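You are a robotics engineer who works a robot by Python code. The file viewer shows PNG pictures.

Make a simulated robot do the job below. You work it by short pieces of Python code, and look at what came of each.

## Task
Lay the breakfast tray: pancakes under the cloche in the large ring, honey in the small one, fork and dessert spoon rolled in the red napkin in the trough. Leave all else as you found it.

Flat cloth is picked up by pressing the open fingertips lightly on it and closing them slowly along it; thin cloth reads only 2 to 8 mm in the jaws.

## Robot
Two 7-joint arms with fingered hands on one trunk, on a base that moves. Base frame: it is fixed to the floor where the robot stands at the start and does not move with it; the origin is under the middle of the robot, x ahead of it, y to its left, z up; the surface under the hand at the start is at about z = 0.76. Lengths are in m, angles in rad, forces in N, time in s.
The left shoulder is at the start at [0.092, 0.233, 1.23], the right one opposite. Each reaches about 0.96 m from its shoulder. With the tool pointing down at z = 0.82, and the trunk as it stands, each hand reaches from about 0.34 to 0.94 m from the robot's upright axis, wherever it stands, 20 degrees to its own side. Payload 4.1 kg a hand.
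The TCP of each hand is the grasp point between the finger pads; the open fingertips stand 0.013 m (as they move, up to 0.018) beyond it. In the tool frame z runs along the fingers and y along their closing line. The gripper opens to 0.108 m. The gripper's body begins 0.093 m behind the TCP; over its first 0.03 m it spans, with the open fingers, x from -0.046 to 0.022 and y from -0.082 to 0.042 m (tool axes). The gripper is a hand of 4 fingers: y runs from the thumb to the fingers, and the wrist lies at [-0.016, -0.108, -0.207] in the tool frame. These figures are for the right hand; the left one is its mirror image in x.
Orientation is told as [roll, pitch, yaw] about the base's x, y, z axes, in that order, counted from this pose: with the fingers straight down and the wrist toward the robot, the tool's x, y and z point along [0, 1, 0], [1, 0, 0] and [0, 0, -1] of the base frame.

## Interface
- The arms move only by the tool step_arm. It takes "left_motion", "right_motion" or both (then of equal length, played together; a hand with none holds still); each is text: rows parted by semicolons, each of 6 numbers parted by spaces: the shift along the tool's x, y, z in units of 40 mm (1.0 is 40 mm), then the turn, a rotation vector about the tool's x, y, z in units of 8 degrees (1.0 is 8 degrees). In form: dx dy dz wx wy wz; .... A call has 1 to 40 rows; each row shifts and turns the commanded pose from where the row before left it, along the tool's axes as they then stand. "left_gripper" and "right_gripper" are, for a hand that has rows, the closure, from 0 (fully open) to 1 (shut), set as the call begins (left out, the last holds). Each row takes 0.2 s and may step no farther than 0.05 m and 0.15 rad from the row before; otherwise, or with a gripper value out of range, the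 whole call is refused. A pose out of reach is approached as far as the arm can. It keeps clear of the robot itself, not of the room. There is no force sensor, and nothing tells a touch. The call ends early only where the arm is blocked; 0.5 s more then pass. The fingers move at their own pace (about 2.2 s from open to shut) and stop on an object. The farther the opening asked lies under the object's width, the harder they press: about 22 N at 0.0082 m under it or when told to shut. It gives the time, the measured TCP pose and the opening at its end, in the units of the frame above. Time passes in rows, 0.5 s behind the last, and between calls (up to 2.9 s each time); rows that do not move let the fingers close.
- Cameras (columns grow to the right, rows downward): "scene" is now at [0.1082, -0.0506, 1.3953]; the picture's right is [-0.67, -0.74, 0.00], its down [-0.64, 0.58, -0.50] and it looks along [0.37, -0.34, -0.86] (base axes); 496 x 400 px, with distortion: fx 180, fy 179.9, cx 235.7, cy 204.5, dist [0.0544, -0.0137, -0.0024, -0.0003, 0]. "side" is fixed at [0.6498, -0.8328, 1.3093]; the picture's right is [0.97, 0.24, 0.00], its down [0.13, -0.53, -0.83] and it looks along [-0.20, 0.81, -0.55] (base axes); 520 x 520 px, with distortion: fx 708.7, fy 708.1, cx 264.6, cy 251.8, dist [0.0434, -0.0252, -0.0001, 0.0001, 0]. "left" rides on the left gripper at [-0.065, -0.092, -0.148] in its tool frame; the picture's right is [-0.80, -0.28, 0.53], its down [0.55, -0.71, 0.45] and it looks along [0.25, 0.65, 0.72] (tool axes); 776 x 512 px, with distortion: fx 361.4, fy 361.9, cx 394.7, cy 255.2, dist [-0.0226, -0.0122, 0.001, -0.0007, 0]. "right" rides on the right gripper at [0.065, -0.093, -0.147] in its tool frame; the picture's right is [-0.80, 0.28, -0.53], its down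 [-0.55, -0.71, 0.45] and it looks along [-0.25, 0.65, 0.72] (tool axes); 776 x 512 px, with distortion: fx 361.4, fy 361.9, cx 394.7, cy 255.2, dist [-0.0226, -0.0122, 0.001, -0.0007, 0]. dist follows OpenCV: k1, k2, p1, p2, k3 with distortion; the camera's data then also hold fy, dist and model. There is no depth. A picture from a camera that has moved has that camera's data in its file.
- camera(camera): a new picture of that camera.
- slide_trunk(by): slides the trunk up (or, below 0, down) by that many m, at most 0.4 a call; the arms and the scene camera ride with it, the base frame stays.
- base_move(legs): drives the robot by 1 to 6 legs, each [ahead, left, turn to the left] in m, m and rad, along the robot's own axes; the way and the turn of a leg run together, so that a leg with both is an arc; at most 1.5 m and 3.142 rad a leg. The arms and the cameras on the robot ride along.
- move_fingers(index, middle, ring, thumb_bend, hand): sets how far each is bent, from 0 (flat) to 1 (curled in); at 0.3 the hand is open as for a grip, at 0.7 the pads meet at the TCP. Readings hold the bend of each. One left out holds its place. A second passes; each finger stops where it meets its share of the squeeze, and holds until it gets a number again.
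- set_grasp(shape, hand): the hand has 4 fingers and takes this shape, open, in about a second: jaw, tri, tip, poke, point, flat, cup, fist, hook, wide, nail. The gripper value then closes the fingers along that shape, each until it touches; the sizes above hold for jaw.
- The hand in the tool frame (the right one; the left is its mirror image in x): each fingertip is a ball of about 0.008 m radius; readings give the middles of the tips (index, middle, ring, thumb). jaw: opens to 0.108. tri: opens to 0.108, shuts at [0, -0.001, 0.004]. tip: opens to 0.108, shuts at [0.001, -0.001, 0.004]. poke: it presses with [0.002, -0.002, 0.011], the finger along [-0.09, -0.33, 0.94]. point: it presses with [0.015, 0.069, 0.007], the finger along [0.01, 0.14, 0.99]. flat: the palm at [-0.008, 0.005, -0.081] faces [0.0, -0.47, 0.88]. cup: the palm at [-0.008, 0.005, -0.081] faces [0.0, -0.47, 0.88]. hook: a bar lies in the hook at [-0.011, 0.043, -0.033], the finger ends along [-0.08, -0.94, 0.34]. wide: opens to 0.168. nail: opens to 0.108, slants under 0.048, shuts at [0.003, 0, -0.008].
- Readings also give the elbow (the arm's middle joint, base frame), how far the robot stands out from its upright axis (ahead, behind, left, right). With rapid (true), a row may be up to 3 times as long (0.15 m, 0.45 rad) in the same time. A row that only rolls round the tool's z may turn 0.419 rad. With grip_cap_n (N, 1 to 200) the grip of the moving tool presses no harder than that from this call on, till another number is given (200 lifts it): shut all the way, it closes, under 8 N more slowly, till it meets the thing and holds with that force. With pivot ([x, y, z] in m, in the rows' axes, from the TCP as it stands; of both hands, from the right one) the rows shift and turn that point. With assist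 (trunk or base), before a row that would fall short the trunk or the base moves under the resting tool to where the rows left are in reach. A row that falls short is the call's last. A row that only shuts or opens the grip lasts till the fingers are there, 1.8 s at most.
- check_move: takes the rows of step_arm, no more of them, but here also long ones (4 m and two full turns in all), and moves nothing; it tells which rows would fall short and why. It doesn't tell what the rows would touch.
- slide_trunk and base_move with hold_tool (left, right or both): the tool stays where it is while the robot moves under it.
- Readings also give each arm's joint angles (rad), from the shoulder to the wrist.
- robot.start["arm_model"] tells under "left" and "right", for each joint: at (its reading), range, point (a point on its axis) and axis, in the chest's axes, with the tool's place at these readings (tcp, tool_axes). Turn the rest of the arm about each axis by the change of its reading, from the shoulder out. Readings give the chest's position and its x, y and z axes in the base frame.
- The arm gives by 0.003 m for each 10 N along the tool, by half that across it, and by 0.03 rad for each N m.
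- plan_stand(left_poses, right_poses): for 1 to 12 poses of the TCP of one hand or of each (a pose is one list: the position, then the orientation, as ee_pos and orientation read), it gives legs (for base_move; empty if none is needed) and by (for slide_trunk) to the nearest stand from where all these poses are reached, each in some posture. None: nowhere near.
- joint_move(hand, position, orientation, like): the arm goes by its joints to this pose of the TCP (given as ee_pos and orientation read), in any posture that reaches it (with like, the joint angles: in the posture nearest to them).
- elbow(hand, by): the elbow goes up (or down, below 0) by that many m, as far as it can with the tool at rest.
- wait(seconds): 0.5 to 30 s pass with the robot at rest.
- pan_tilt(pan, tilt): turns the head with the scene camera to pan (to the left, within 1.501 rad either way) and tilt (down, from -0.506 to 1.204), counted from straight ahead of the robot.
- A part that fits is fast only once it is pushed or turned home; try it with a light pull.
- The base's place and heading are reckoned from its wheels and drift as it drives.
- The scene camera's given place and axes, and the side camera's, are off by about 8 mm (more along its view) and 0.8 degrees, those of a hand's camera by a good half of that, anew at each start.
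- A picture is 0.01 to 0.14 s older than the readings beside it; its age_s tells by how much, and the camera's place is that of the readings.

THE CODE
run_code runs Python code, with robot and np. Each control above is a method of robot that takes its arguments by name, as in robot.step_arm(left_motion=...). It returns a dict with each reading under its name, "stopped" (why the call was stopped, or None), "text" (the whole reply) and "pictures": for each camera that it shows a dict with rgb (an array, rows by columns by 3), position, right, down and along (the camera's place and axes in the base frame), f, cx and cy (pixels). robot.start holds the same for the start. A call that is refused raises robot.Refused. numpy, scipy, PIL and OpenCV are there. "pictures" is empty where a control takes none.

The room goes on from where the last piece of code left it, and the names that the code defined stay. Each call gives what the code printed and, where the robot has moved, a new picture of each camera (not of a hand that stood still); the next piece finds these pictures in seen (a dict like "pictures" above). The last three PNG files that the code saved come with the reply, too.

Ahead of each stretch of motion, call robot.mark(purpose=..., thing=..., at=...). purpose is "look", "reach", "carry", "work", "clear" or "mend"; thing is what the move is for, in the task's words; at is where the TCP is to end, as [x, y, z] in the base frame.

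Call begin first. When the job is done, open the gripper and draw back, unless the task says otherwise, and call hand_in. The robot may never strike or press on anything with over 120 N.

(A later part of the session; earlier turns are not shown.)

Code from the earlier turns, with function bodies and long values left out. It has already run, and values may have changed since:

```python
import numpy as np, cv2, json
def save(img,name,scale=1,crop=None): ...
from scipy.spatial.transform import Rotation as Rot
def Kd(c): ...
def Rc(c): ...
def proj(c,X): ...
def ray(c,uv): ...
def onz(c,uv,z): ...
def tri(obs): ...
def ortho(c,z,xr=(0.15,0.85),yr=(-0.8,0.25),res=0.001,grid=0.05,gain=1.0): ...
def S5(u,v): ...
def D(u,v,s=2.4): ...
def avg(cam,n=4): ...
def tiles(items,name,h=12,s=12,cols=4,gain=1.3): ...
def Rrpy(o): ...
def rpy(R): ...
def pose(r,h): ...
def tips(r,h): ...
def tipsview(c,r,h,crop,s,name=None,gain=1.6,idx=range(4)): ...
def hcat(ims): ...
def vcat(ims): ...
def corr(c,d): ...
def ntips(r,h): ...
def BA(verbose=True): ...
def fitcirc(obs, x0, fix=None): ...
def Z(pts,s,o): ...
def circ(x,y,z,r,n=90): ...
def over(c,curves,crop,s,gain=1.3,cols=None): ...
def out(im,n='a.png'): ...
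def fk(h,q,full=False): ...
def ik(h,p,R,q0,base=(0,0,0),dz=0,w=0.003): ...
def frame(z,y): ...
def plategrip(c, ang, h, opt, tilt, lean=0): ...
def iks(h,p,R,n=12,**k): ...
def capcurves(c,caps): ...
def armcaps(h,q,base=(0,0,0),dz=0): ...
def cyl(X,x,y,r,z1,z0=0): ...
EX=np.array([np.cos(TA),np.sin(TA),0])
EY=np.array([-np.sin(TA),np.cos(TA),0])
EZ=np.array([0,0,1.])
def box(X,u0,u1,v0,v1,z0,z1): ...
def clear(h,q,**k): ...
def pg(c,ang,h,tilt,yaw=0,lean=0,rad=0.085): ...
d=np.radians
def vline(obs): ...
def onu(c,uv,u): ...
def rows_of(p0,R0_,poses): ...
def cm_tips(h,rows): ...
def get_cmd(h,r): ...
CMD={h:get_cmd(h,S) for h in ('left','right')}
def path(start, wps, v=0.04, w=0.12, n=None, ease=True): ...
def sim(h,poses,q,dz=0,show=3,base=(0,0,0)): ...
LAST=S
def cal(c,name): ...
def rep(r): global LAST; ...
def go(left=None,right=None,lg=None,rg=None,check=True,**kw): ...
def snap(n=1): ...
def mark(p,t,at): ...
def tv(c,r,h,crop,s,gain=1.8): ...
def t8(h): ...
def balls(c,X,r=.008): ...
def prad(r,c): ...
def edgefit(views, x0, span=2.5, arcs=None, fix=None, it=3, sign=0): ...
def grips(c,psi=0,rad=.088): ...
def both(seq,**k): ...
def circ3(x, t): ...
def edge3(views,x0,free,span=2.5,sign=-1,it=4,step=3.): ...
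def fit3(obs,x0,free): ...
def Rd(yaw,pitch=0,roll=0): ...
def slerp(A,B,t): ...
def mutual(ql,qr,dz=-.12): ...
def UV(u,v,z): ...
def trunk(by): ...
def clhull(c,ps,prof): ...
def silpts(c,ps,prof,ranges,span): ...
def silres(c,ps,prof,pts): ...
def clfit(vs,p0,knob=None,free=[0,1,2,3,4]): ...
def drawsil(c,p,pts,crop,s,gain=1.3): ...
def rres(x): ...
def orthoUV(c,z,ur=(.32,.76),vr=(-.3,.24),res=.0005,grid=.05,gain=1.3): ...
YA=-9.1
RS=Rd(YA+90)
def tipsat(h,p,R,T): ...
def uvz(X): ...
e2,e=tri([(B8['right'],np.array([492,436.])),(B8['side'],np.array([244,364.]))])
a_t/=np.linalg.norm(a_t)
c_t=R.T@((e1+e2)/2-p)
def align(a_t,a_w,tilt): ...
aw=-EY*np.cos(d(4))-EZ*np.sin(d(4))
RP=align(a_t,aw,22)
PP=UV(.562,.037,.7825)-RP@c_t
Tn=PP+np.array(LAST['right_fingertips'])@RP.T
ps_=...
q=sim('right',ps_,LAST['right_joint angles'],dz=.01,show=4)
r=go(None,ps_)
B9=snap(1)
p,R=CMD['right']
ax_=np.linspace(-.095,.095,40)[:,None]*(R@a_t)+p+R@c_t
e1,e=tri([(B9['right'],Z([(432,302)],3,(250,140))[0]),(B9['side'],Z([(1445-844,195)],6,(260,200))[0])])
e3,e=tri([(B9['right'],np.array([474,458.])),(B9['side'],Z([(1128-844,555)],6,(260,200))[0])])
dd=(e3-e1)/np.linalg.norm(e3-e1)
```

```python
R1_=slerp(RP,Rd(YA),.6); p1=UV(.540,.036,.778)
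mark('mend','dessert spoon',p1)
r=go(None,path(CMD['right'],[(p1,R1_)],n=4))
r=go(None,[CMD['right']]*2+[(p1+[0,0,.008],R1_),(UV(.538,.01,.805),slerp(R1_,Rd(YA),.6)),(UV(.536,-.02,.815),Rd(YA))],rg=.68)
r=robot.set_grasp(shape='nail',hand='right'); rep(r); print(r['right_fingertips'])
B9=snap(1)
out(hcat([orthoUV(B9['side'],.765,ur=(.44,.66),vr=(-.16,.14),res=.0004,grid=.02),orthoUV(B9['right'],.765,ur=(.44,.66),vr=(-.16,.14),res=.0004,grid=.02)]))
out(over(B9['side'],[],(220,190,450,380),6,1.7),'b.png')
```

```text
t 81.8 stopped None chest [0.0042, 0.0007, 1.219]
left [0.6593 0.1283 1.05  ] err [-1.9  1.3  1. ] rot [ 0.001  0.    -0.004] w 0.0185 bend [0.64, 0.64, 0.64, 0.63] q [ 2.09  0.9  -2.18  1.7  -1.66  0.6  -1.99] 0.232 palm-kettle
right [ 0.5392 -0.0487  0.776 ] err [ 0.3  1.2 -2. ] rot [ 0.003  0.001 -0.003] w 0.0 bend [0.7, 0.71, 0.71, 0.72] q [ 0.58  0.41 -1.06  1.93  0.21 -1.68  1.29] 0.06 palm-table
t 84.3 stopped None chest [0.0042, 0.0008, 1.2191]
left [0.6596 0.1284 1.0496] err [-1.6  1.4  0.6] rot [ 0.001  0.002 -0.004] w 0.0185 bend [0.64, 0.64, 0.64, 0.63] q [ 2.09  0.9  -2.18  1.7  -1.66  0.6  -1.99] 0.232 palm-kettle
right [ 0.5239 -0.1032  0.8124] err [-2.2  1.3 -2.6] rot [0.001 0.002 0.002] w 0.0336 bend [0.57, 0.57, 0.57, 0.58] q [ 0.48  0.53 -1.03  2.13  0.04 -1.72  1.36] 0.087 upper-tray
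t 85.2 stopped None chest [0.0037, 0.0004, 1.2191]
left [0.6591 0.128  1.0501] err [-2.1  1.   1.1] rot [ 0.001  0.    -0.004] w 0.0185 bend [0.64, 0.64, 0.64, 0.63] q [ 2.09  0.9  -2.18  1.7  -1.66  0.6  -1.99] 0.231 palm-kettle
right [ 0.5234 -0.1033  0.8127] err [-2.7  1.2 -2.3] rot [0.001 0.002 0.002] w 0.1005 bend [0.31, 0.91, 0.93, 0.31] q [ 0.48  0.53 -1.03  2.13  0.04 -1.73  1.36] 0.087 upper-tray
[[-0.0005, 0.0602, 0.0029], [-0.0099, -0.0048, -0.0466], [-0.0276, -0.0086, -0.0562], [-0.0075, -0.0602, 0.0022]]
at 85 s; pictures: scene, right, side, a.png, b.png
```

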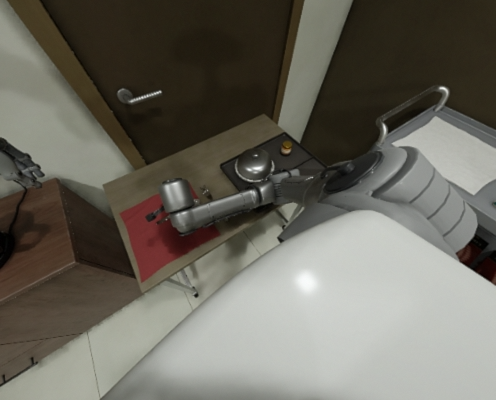

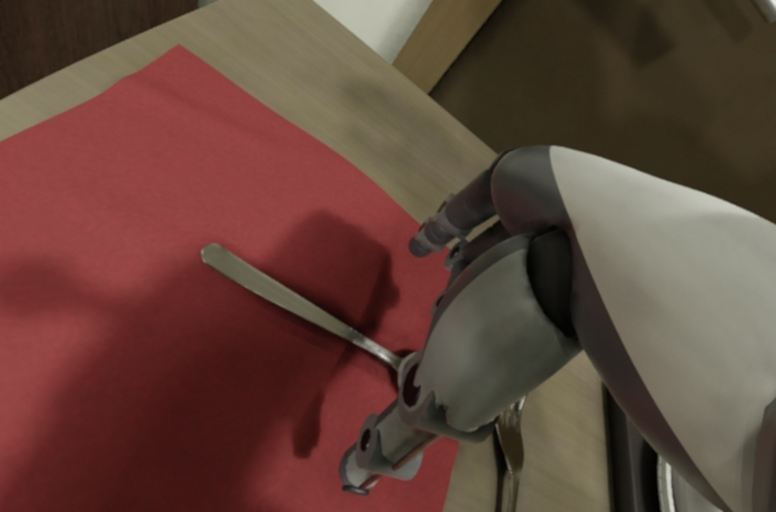

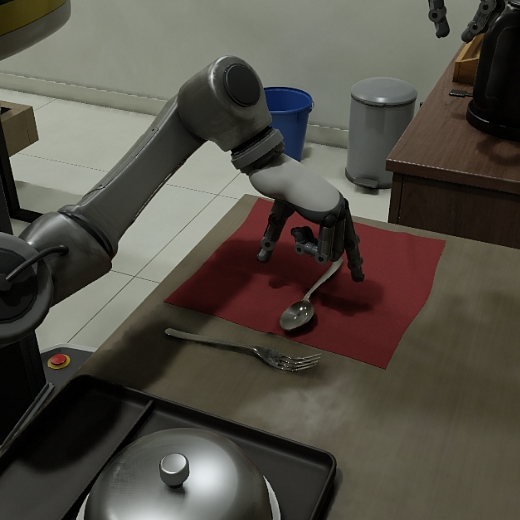

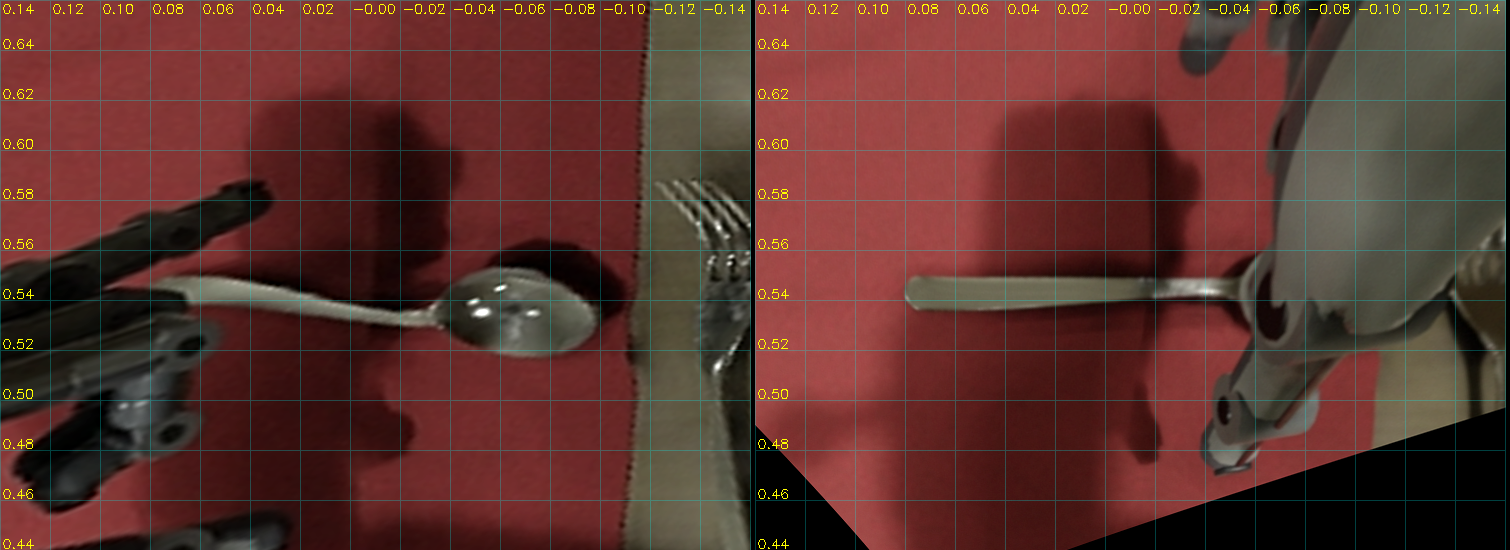

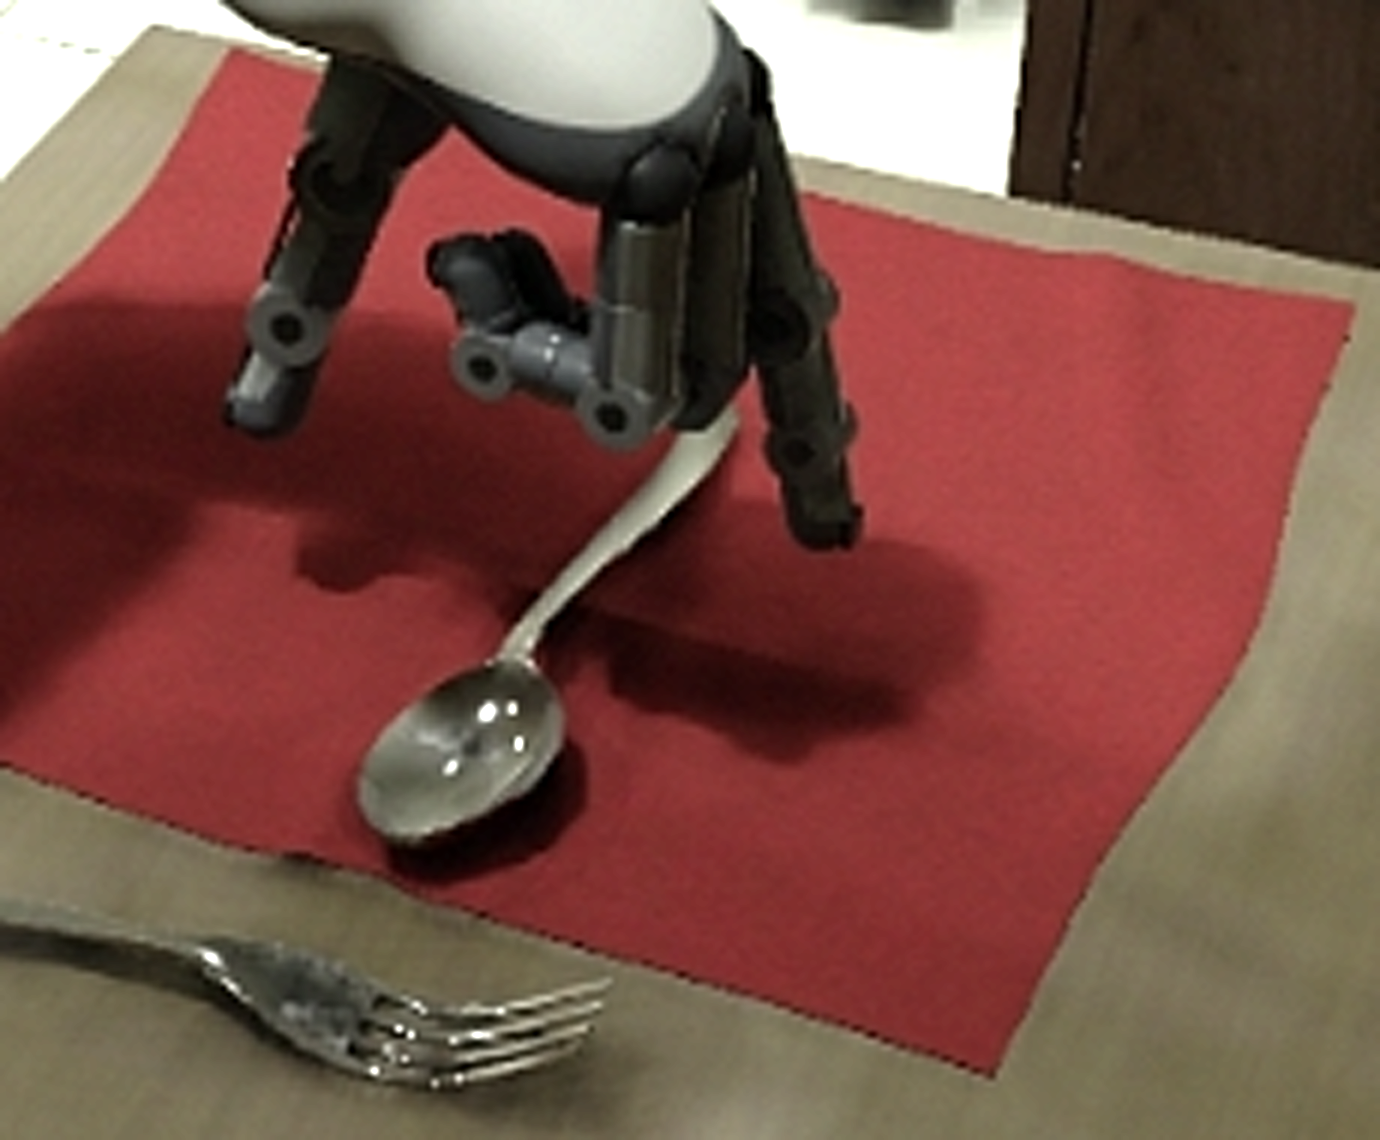

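```python
NG=UV(.5412,-.033,.79)
mark('mend','dessert spoon',UV(.5412,-.033,.772))
r=go(None,path(CMD['right'],[(NG,Rd(YA))],n=4)+[(NG,Rd(YA))]*3,rg=.8); print(r['right_fingertips'],r['right_gripper_width'])
B9=snap(2)
e3,e=tri([(B9['right'],proj(B9['right'],UV(.541,-.033,.7745))[0]),(B9['side'],proj(B9['side'],UV(.541,-.033,.7745))[0])])
sp=np.array([UV(.5412,.079-s,z+.002) for s,z in zip(np.linspace(0,.125,26),np.interp(np.linspace(0,.125,26),[0,.03,.07,.12],[.762,.7625,.7675,.776]))])
out(hcat([over(B9['right'],[sp,balls(B9['right'],tips(r,'right')[[0,3]])],(270,230,470,420),4,1.5),over(B9['side'],[sp,balls(B9['side'],tips(r,'right')[[0,3]])],(265,225,365,335),9,1.7)]))
```

```text
t 87.4 stopped None chest [0.0058, -0.0006, 1.2206]
left [0.6592 0.128  1.0501] err [-2.   1.   1.1] rot [ 0.001  0.    -0.004] w 0.0185 bend [0.64, 0.64, 0.64, 0.63] q [ 2.09  0.9  -2.18  1.7  -1.66  0.6  -1.98] 0.232 palm-kettle
right [ 0.5293 -0.1178  0.7908] err [0.1 0.4 0.8] rot [0.001 0.002 0.002] w 0.0243 bend [0.7, 0.93, 0.95, 0.3] q [ 0.45  0.56 -1.04  2.09  0.03 -1.64  1.37] 0.076 palm-table
[[0.0028, 0.0187, -0.0067], [-0.0093, -0.0031, -0.0504], [-0.0269, -0.0078, -0.0588], [0.0005, -0.0223, -0.009]] 0.0243
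at 87 s; pictures: scene, right, side, a.png
```

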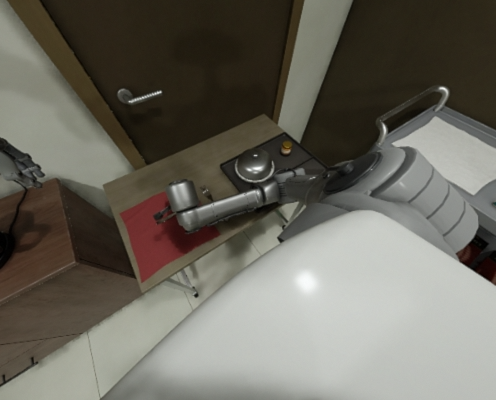

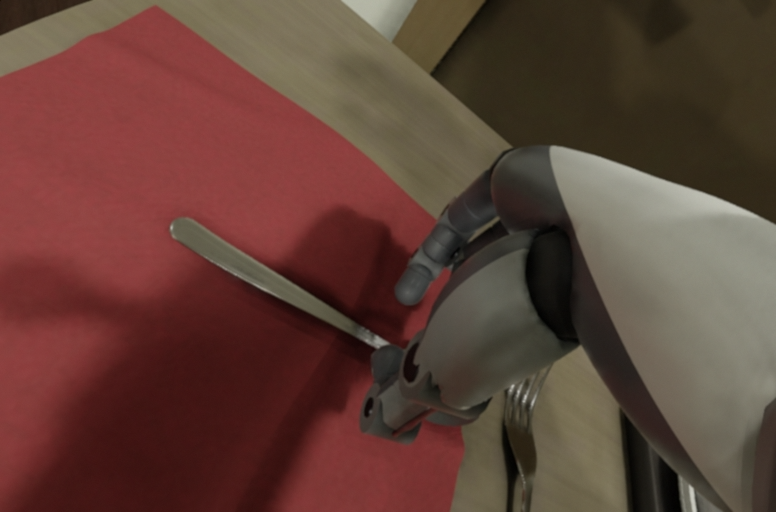

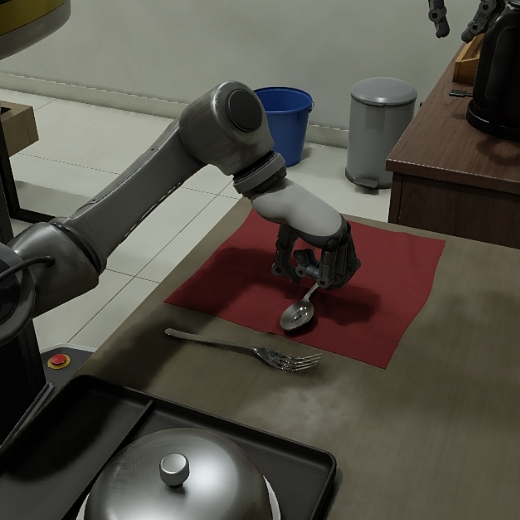

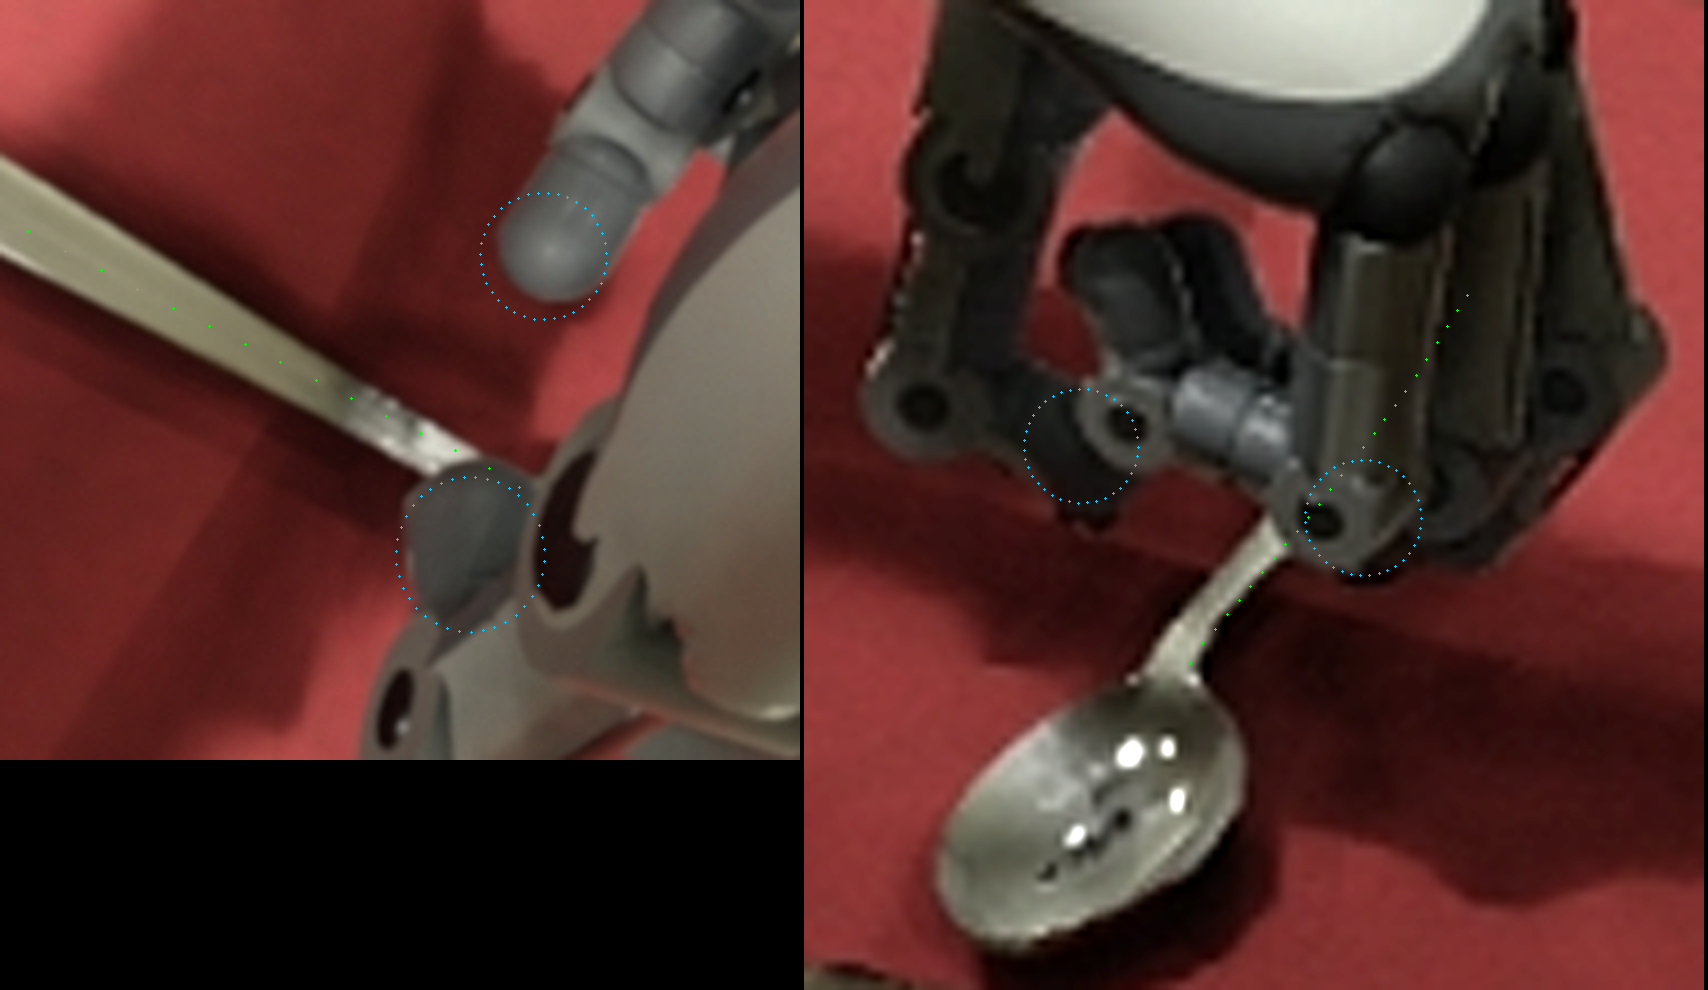

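```python
NG=UV(.5408,-.0345,.7700); RN=Rd(YA)
r=go(None,path(CMD['right'],[(NG,RN)],n=3))
r=go(None,[(NG,RN)]*4,rg=1.0,grip_cap_n=5); print(r['right_fingertips'])
mark('carry','dessert spoon',UV(.568,.018,.771))
r=go(None,[(NG+[0,0,z],RN) for z in (.005,.013,.021)]); print(r['right_fingertips'])
B9=snap(1)
out(hcat([over(B9['right'],[sp+[0,0,.021]],(130,190,470,420),3,1.5),over(B9['side'],[sp+[0,0,.021]],(265,215,365,335),7,1.7)]))
```

```text
t 88.4 stopped None chest [0.0057, -0.0007, 1.2206]
left [0.6591 0.1279 1.0502] err [-2.1  0.9  1.2] rot [ 0.001  0.    -0.004] w 0.0185 bend [0.64, 0.64, 0.64, 0.63] q [ 2.09  0.9  -2.18  1.7  -1.66  0.6  -1.98] 0.232 palm-kettle
right [ 0.5283 -0.1192  0.7699] err [-0.2  0.4 -0.1] rot [-0.001  0.002  0.003] w 0.022 bend [0.71, 0.93, 0.95, 0.3] q [ 0.43  0.56 -1.05  2.05  0.   -1.59  1.37] 0.056 palm-table
t 90.5 stopped None chest [0.0056, -0.0006, 1.2206]
left [0.6591 0.1279 1.0501] err [-2.1  0.9  1.1] rot [ 0.001  0.    -0.004] w 0.0185 bend [0.64, 0.64, 0.64, 0.63] q [ 2.09  0.9  -2.18  1.7  -1.66  0.6  -1.98] 0.232 palm-kettle
right [ 0.5289 -0.1188  0.7701] err [0.4 0.8 0.1] rot [0.001 0.002 0.002] w 0.0033 bend [0.74, 0.98, 1.0, 0.3] q [ 0.43  0.56 -1.05  2.05  0.01 -1.59  1.37] 0.056 palm-table
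[[0.0026, 0.0084, -0.0078], [-0.0099, -0.0038, -0.0602], [-0.0262, -0.0066, -0.0669], [0.0014, -0.0091, -0.0089]]
t 91.6 stopped None chest [0.0059, -0.0007, 1.2207]
left [0.6592 0.1279 1.0501] err [-2.   0.9  1.1] rot [ 0.001  0.    -0.004] w 0.0185 bend [0.64, 0.64, 0.64, 0.63] q [ 2.09  0.9  -2.18  1.7  -1.66  0.6  -1.98] 0.232 palm-kettle
right [ 0.53   -0.1211  0.791 ] err [ 1.5 -1.5  0. ] rot [0.001 0.002 0.002] w 0.0009 bend [0.74, 0.99, 1.0, 0.3] q [ 0.45  0.57 -1.04  2.09  0.04 -1.63  1.37] 0.077 palm-table
[[0.0033, 0.0066, -0.0084], [-0.0089, -0.003, -0.0614], [-0.027, -0.0052, -0.0681], [0.0025, -0.0081, -0.0086]]
at 92 s; pictures: scene, right, side, a.png
```

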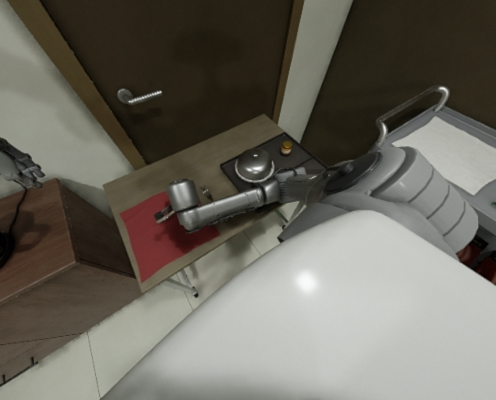

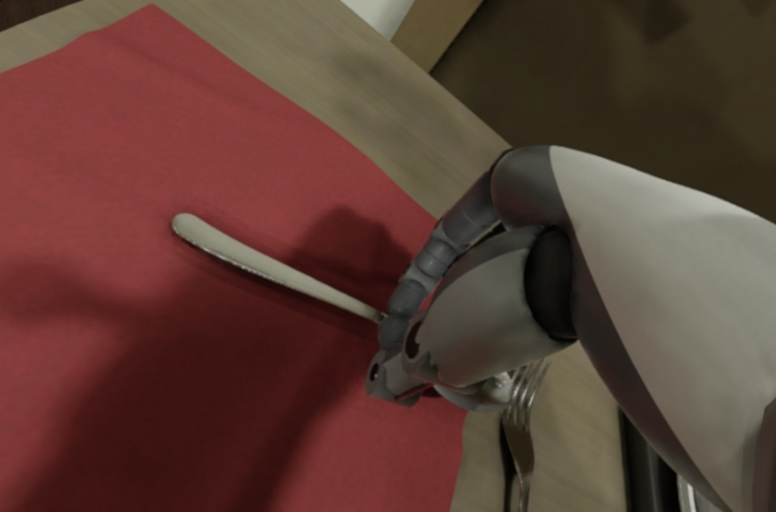

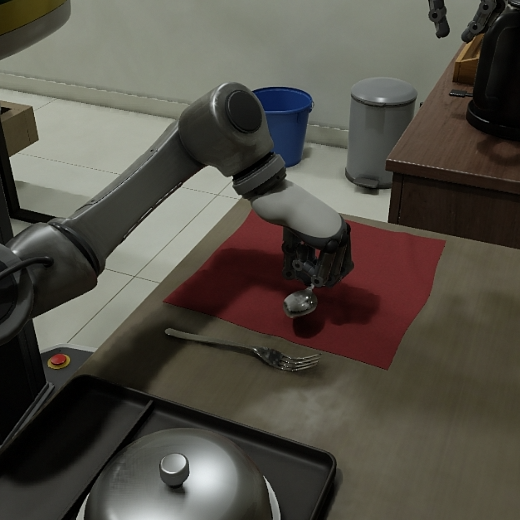

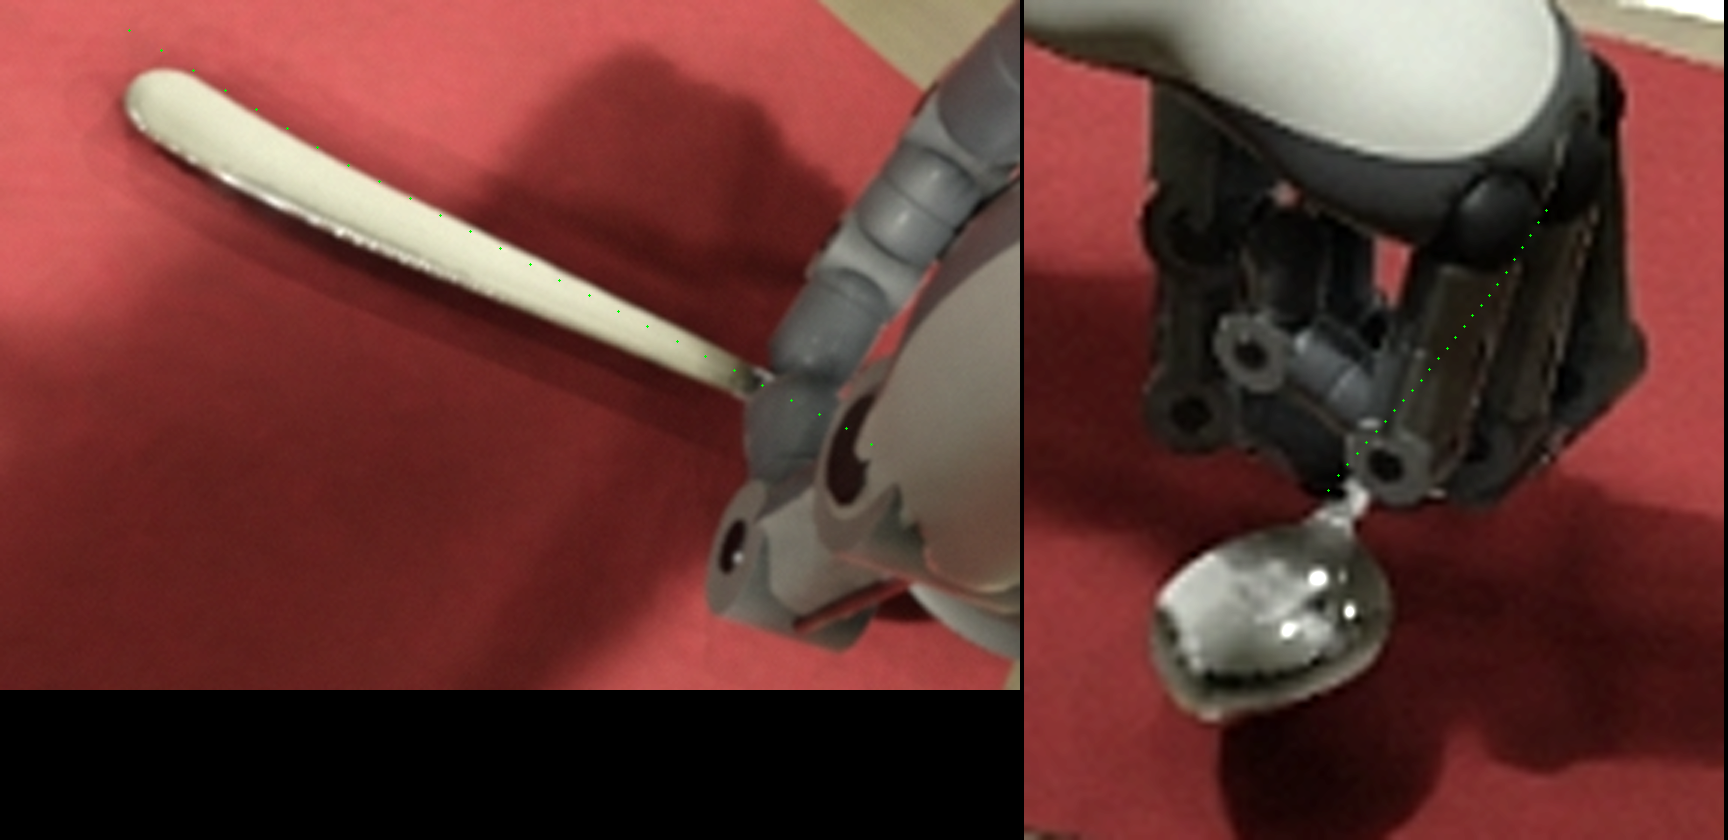

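```python
Rt=Rot.from_rotvec(EX*d(10)).as_matrix()@RN
NP=UV(.575,.018,.7705)
mark('carry','dessert spoon',NP)
r=go(None,path(CMD['right'],[(UV(.546,-.027,.802),Rt),(UV(.569,.008,.800),Rt),(NP+[0,0,.012],RN),(NP,RN)],v=.014,w=.09))
mark('clear','dessert spoon',NP+[0,0,.03])
r=go(None,[(NP,RN)]*2+[(NP+[0,0,z],RN) for z in (.004,.016,.03)],rg=.77)
B9=snap(1)
out(hcat([orthoUV(B9['side'],.765,ur=(.46,.70),vr=(-.14,.2),res=.0004,grid=.02),orthoUV(B9['right'],.765,ur=(.46,.70),vr=(-.14,.2),res=.0004,grid=.02)]))
```

```text
t 94.0 stopped None chest [0.0053, -0.0002, 1.2201]
left [0.6588 0.1284 1.0503] err [-2.4  1.4  1.3] rot [ 0.001  0.    -0.004] w 0.0185 bend [0.64, 0.64, 0.64, 0.63] q [ 2.09  0.9  -2.18  1.7  -1.66  0.6  -1.99] 0.232 palm-kettle
right [ 0.571  -0.0727  0.773 ] err [0.4 0.5 2.5] rot [ 0.005 -0.003 -0.   ] w 0.0009 bend [0.74, 0.99, 1.0, 0.3] q [ 0.54  0.45 -1.06  1.89  0.05 -1.58  1.38] 0.059 palm-table
t 96.4 stopped None chest [0.0046, 0.0004, 1.2192]
left [0.6591 0.1282 1.0501] err [-2.1  1.2  1.1] rot [ 0.001  0.    -0.004] w 0.0185 bend [0.64, 0.64, 0.64, 0.63] q [ 2.09  0.9  -2.18  1.7  -1.66  0.6  -1.99] 0.232 palm-kettle
right [ 0.5709 -0.0744  0.8012] err [ 0.3 -1.2  0.7] rot [ 0.005 -0.002 -0.   ] w 0.0246 bend [0.69, 0.93, 0.95, 0.29] q [ 0.56  0.46 -1.03  1.96  0.07 -1.65  1.36] 0.086 palm-table
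at 96 s; pictures: scene, right, side, a.png
```

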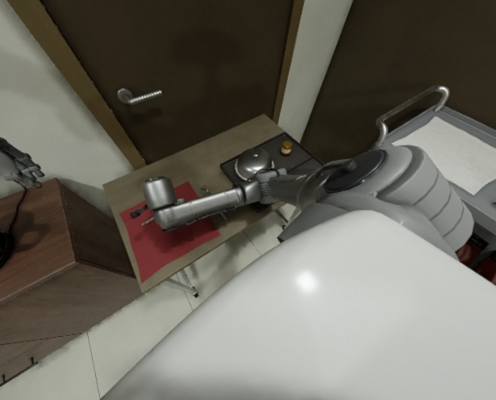

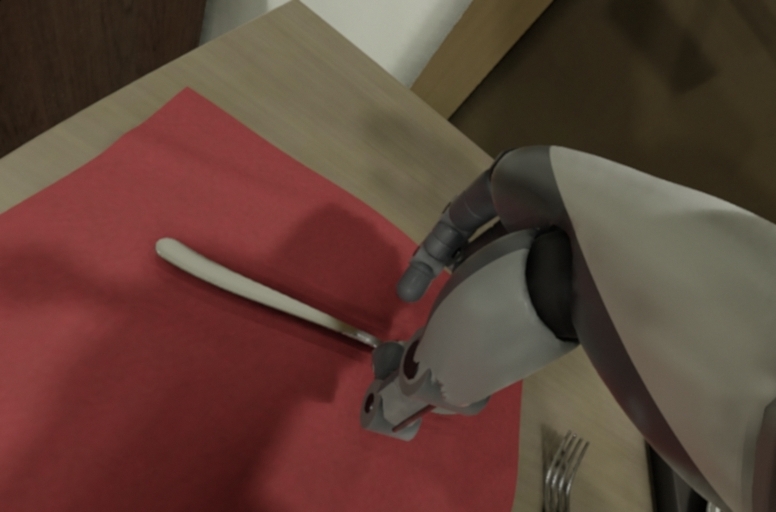

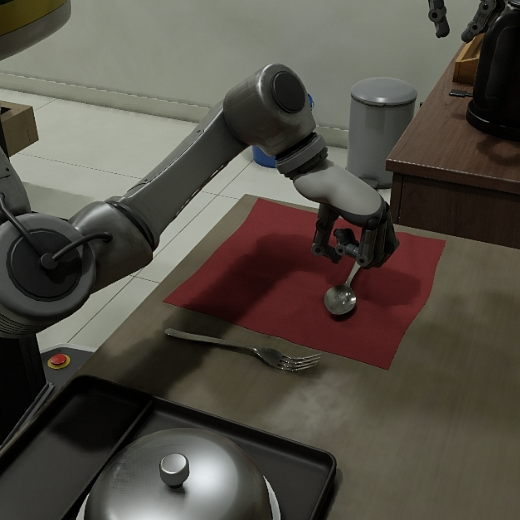

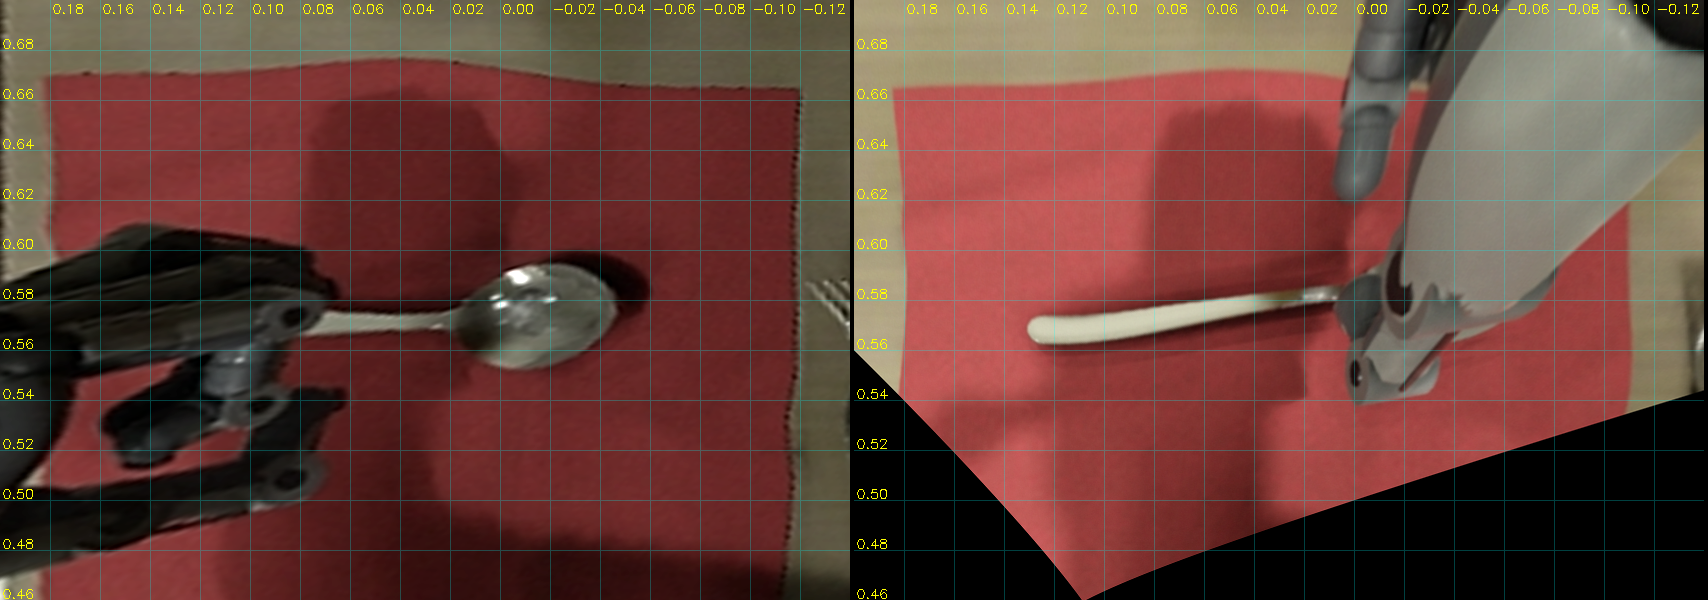

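```python
FG=UV(.500,-.1528,.7645)
mark('reach','fork',FG)
ps_=path(CMD['right'],[(UV(.55,-.05,.82),slerp(RN,RS,.35)),(FG+[0,0,.04],slerp(RN,RS,.93)),(FG+[0,0,.02],RS)],v=.04,w=.135)
r=go(None,ps_,rg=.8); print(r['right_fingertips'])
B10=snap(2)
fl=np.array([UV(.398+s,-.153,z) for s,z in zip(np.linspace(0,.12,25),np.interp(np.linspace(0,.12,25),[0,.025,.08,.12],[.762,.762,.7675,.772]))])
out(hcat([over(B10['right'],[fl],(150,190,470,420),3,1.3),over(B10['side'],[fl],(155,290,330,385),5,1.7)]))
```

```text
t 100.5 stopped None chest [0.0051, -0.0016, 1.2215]
left [0.6598 0.1258 1.0505] err [-1.4 -1.2  1.5] rot [ 0.001  0.    -0.004] w 0.0185 bend [0.64, 0.64, 0.64, 0.63] q [ 2.09  0.9  -2.18  1.7  -1.66  0.6  -1.98] 0.232 palm-kettle
right [ 0.4703 -0.2328  0.783 ] err [ 0.8 -2.8 -1.5] rot [0.004 0.    0.002] w 0.0228 bend [0.7, 0.93, 0.95, 0.3] q [ 0.78  1.25 -1.35  2.15  1.38 -0.56 -0.47] 0.07 palm-table
[[0.002, 0.0189, -0.0082], [-0.0102, -0.0041, -0.0509], [-0.0266, -0.0077, -0.059], [-0.0003, -0.0191, -0.0094]]
at 101 s; pictures: scene, right, side, a.png
```

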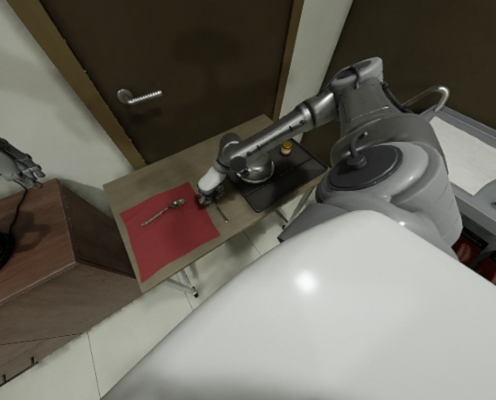

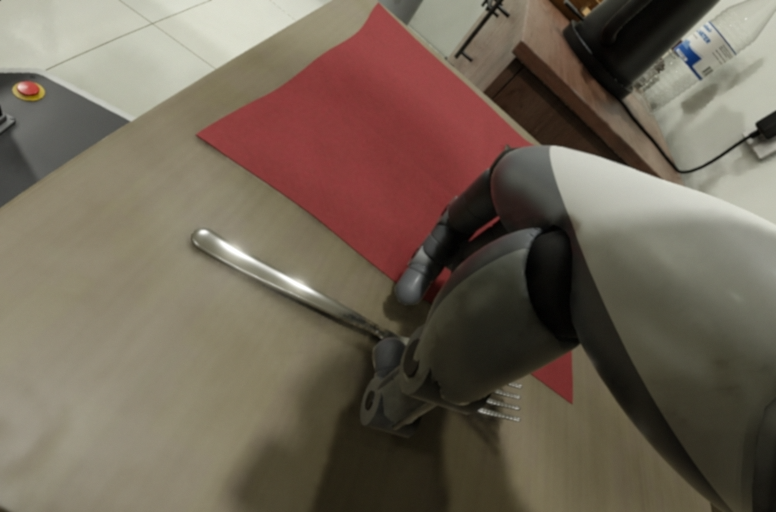

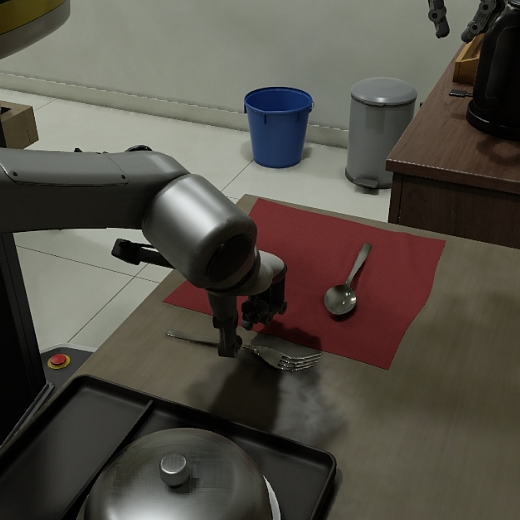

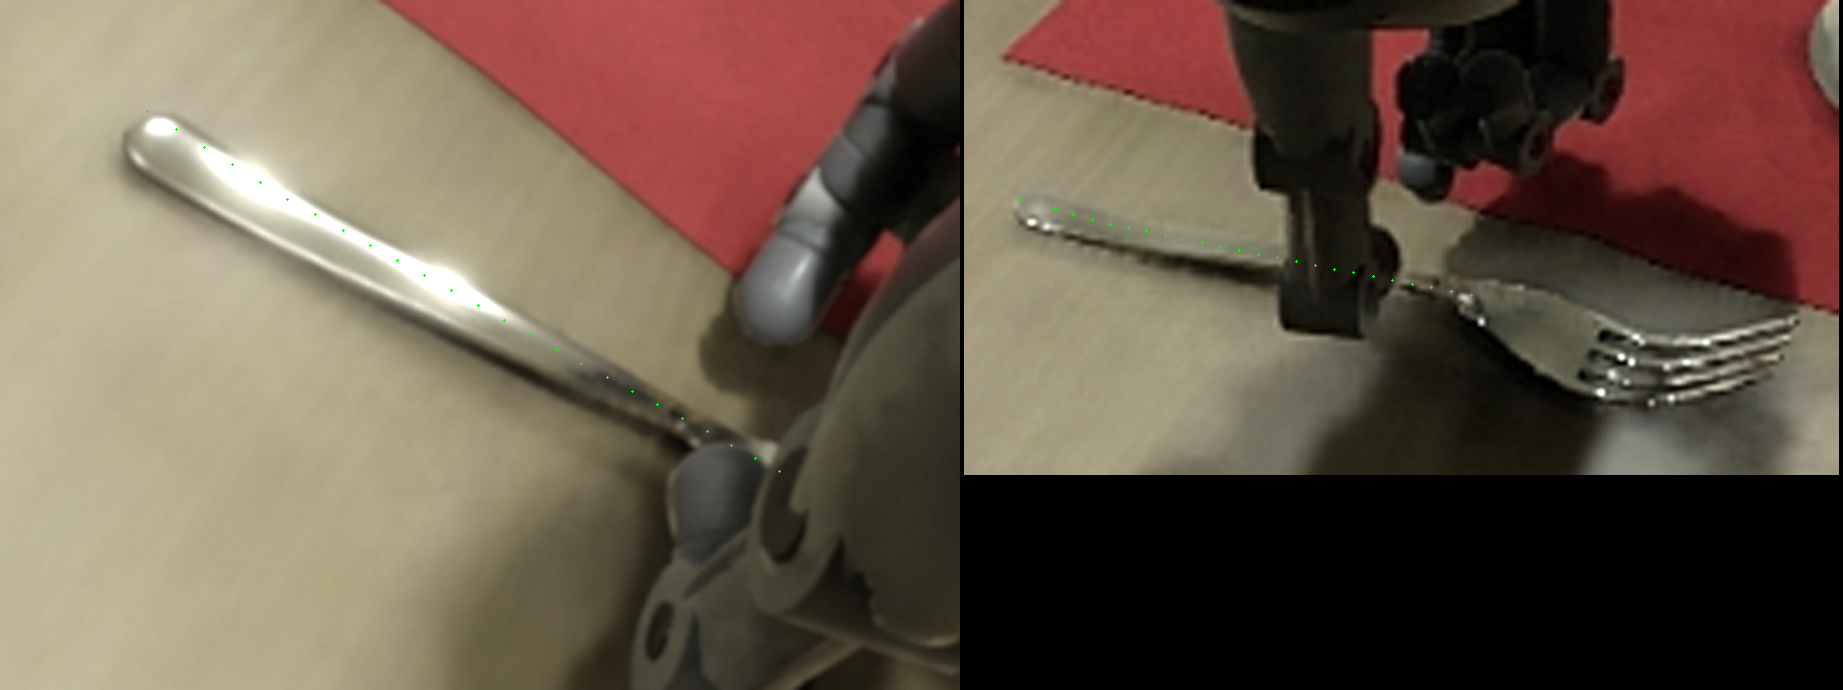

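```python
FG=UV(.500,-.1533,.7648)
r=go(None,path(CMD['right'],[(FG,RS)],n=3))
r=go(None,[(FG,RS)]*4,rg=1.0,grip_cap_n=5); print(r['right_fingertips'])
mark('carry','fork',UV(.575,.03,.778))
r=go(None,[(FG+[0,0,z],RS) for z in (.005,.013,.021,.029,.037,.045)]); print(r['right_fingertips'])
B10=snap(1)
out(hcat([over(B10['right'],[fl+[0,0,.045]],(150,190,560,460),2.3,1.3),over(B10['side'],[fl+[0,0,.045]],(145,260,330,385),5,1.7)]))
```

```text
t 101.4 stopped None chest [0.0052, -0.0016, 1.2215]
left [0.6599 0.1257 1.0505] err [-1.3 -1.3  1.5] rot [ 0.001  0.    -0.004] w 0.0185 bend [0.64, 0.64, 0.64, 0.63] q [ 2.09  0.9  -2.18  1.7  -1.66  0.6  -1.98] 0.232 palm-kettle
right [ 0.472  -0.2323  0.7632] err [ 2.5 -1.9 -1.6] rot [0.004 0.002 0.002] w 0.0228 bend [0.7, 0.93, 0.95, 0.3] q [ 0.76  1.22 -1.36  2.1   1.37 -0.55 -0.49] 0.05 palm-table
t 103.7 stopped None chest [0.0051, -0.0015, 1.2216]
left [0.6598 0.1258 1.0505] err [-1.4 -1.2  1.5] rot [ 0.001  0.    -0.004] w 0.0185 bend [0.64, 0.64, 0.64, 0.63] q [ 2.09  0.9  -2.18  1.7  -1.66  0.6  -1.98] 0.232 palm-kettle
right [ 0.4706 -0.2318  0.7645] err [ 1.1 -1.4 -0.3] rot [0.004 0.    0.002] w 0.0021 bend [0.73, 0.99, 1.0, 0.29] q [ 0.76  1.22 -1.36  2.1   1.37 -0.55 -0.49] 0.05 palm-table
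[[0.0033, 0.0081, -0.0071], [-0.0086, -0.0032, -0.0609], [-0.0275, -0.0054, -0.0685], [0.0024, -0.009, -0.0085]]
t 105.3 stopped None chest [0.0051, -0.0015, 1.2216]
left [0.6598 0.1258 1.0506] err [-1.4 -1.2  1.6] rot [ 0.001  0.    -0.004] w 0.0185 bend [0.64, 0.64, 0.64, 0.63] q [ 2.09  0.9  -2.18  1.7  -1.66  0.6  -1.98] 0.232 palm-kettle
right [ 0.4696 -0.2307  0.8086] err [ 0.1 -0.3 -1.2] rot [ 0.004 -0.001  0.002] w 0.001 bend [0.74, 1.0, 1.0, 0.3] q [ 0.8   1.29 -1.32  2.19  1.4  -0.59 -0.45] 0.095 palm-table
[[0.003, 0.0068, -0.0071], [-0.0086, -0.0032, -0.0609], [-0.0267, -0.0061, -0.0697], [0.0021, -0.008, -0.0097]]
at 105 s; pictures: scene, right, side, a.png
```

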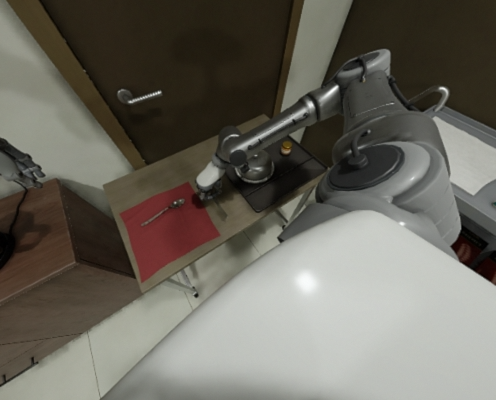

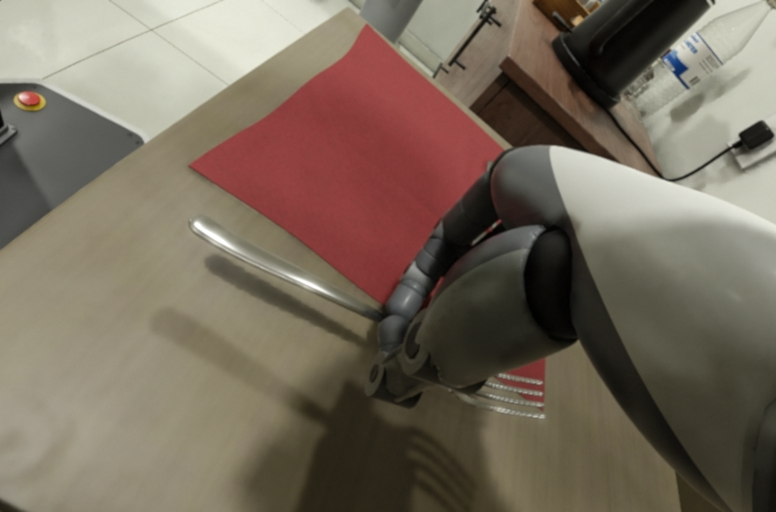

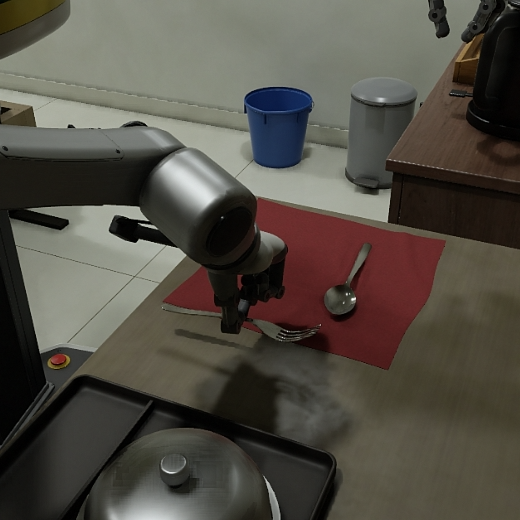

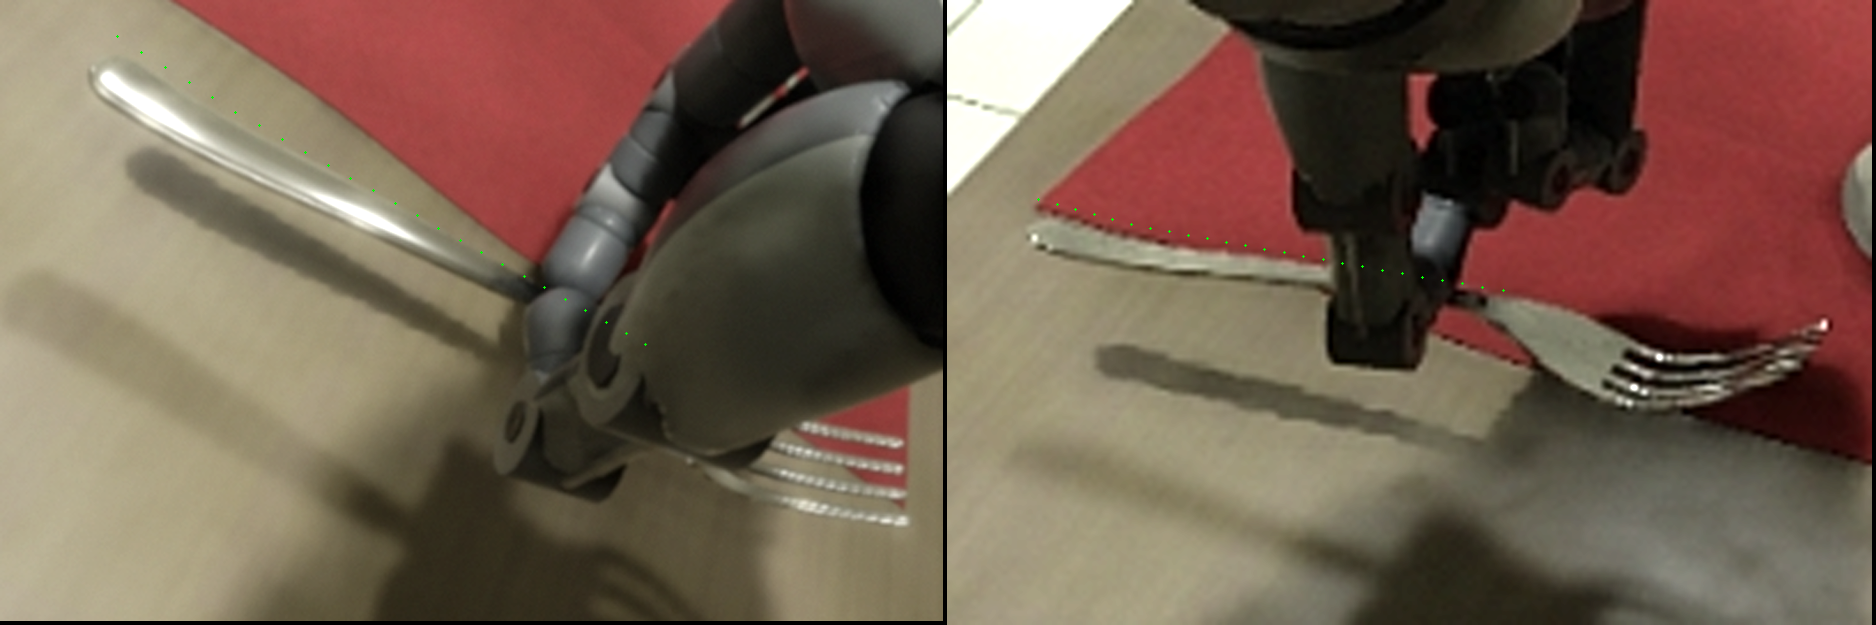

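```python
f1,e=tri([(B10['right'],Z([(92,68)],2.3,(150,190))[0]),(B10['side'],Z([(1028-947,234)],5,(145,260))[0])]);print(uvz(f1),e)
f2,e=tri([(B10['right'],Z([(903,443)],2.3,(150,190))[0]),(B10['side'],Z([(1827-947,324)],5,(145,260))[0])]);print(uvz(f2),e)
f3,e=tri([(B10['right'],Z([(908,521)],2.3,(150,190))[0]),(B10['side'],Z([(1795-947,360)],5,(145,260))[0])]);print(uvz(f3),e)
p,R=CMD['right']; print('tool frame',R.T@(f1-p),R.T@(f2-p),R.T@(f3-p))
s1,e=tri([(B10['side'],np.array([367.5,244.])),(B9['right'],np.array([156,245.]))]);print('spoon end',uvz(s1),e)
print('bowl',uvz(onz(B10['side'],[(340.3,300.5)],.774)[0]))
```

```text
[ 0.3968 -0.1569  0.7991] [array([ 0.1, -0. ]), array([-0.,  0.])]
[ 0.5904 -0.1409  0.8223] [array([-0.7,  0.7]), array([ 0.2, -0.5])]
[ 0.5896 -0.1603  0.8256] [array([ 0.2, -0.2]), array([-0.1,  0.1])]
tool frame [ 0.1032 -0.0036  0.0107] [-0.0904  0.0124 -0.0125] [-0.0896 -0.007  -0.0158]
spoon end [0.5679 0.1309 0.7624] [array([-0.3,  0.2]), array([ 0.1, -1. ])]
bowl [ 0.579  -0.0291  0.774 ]
at 105 s; pictures: none, as the robot has not moved
```

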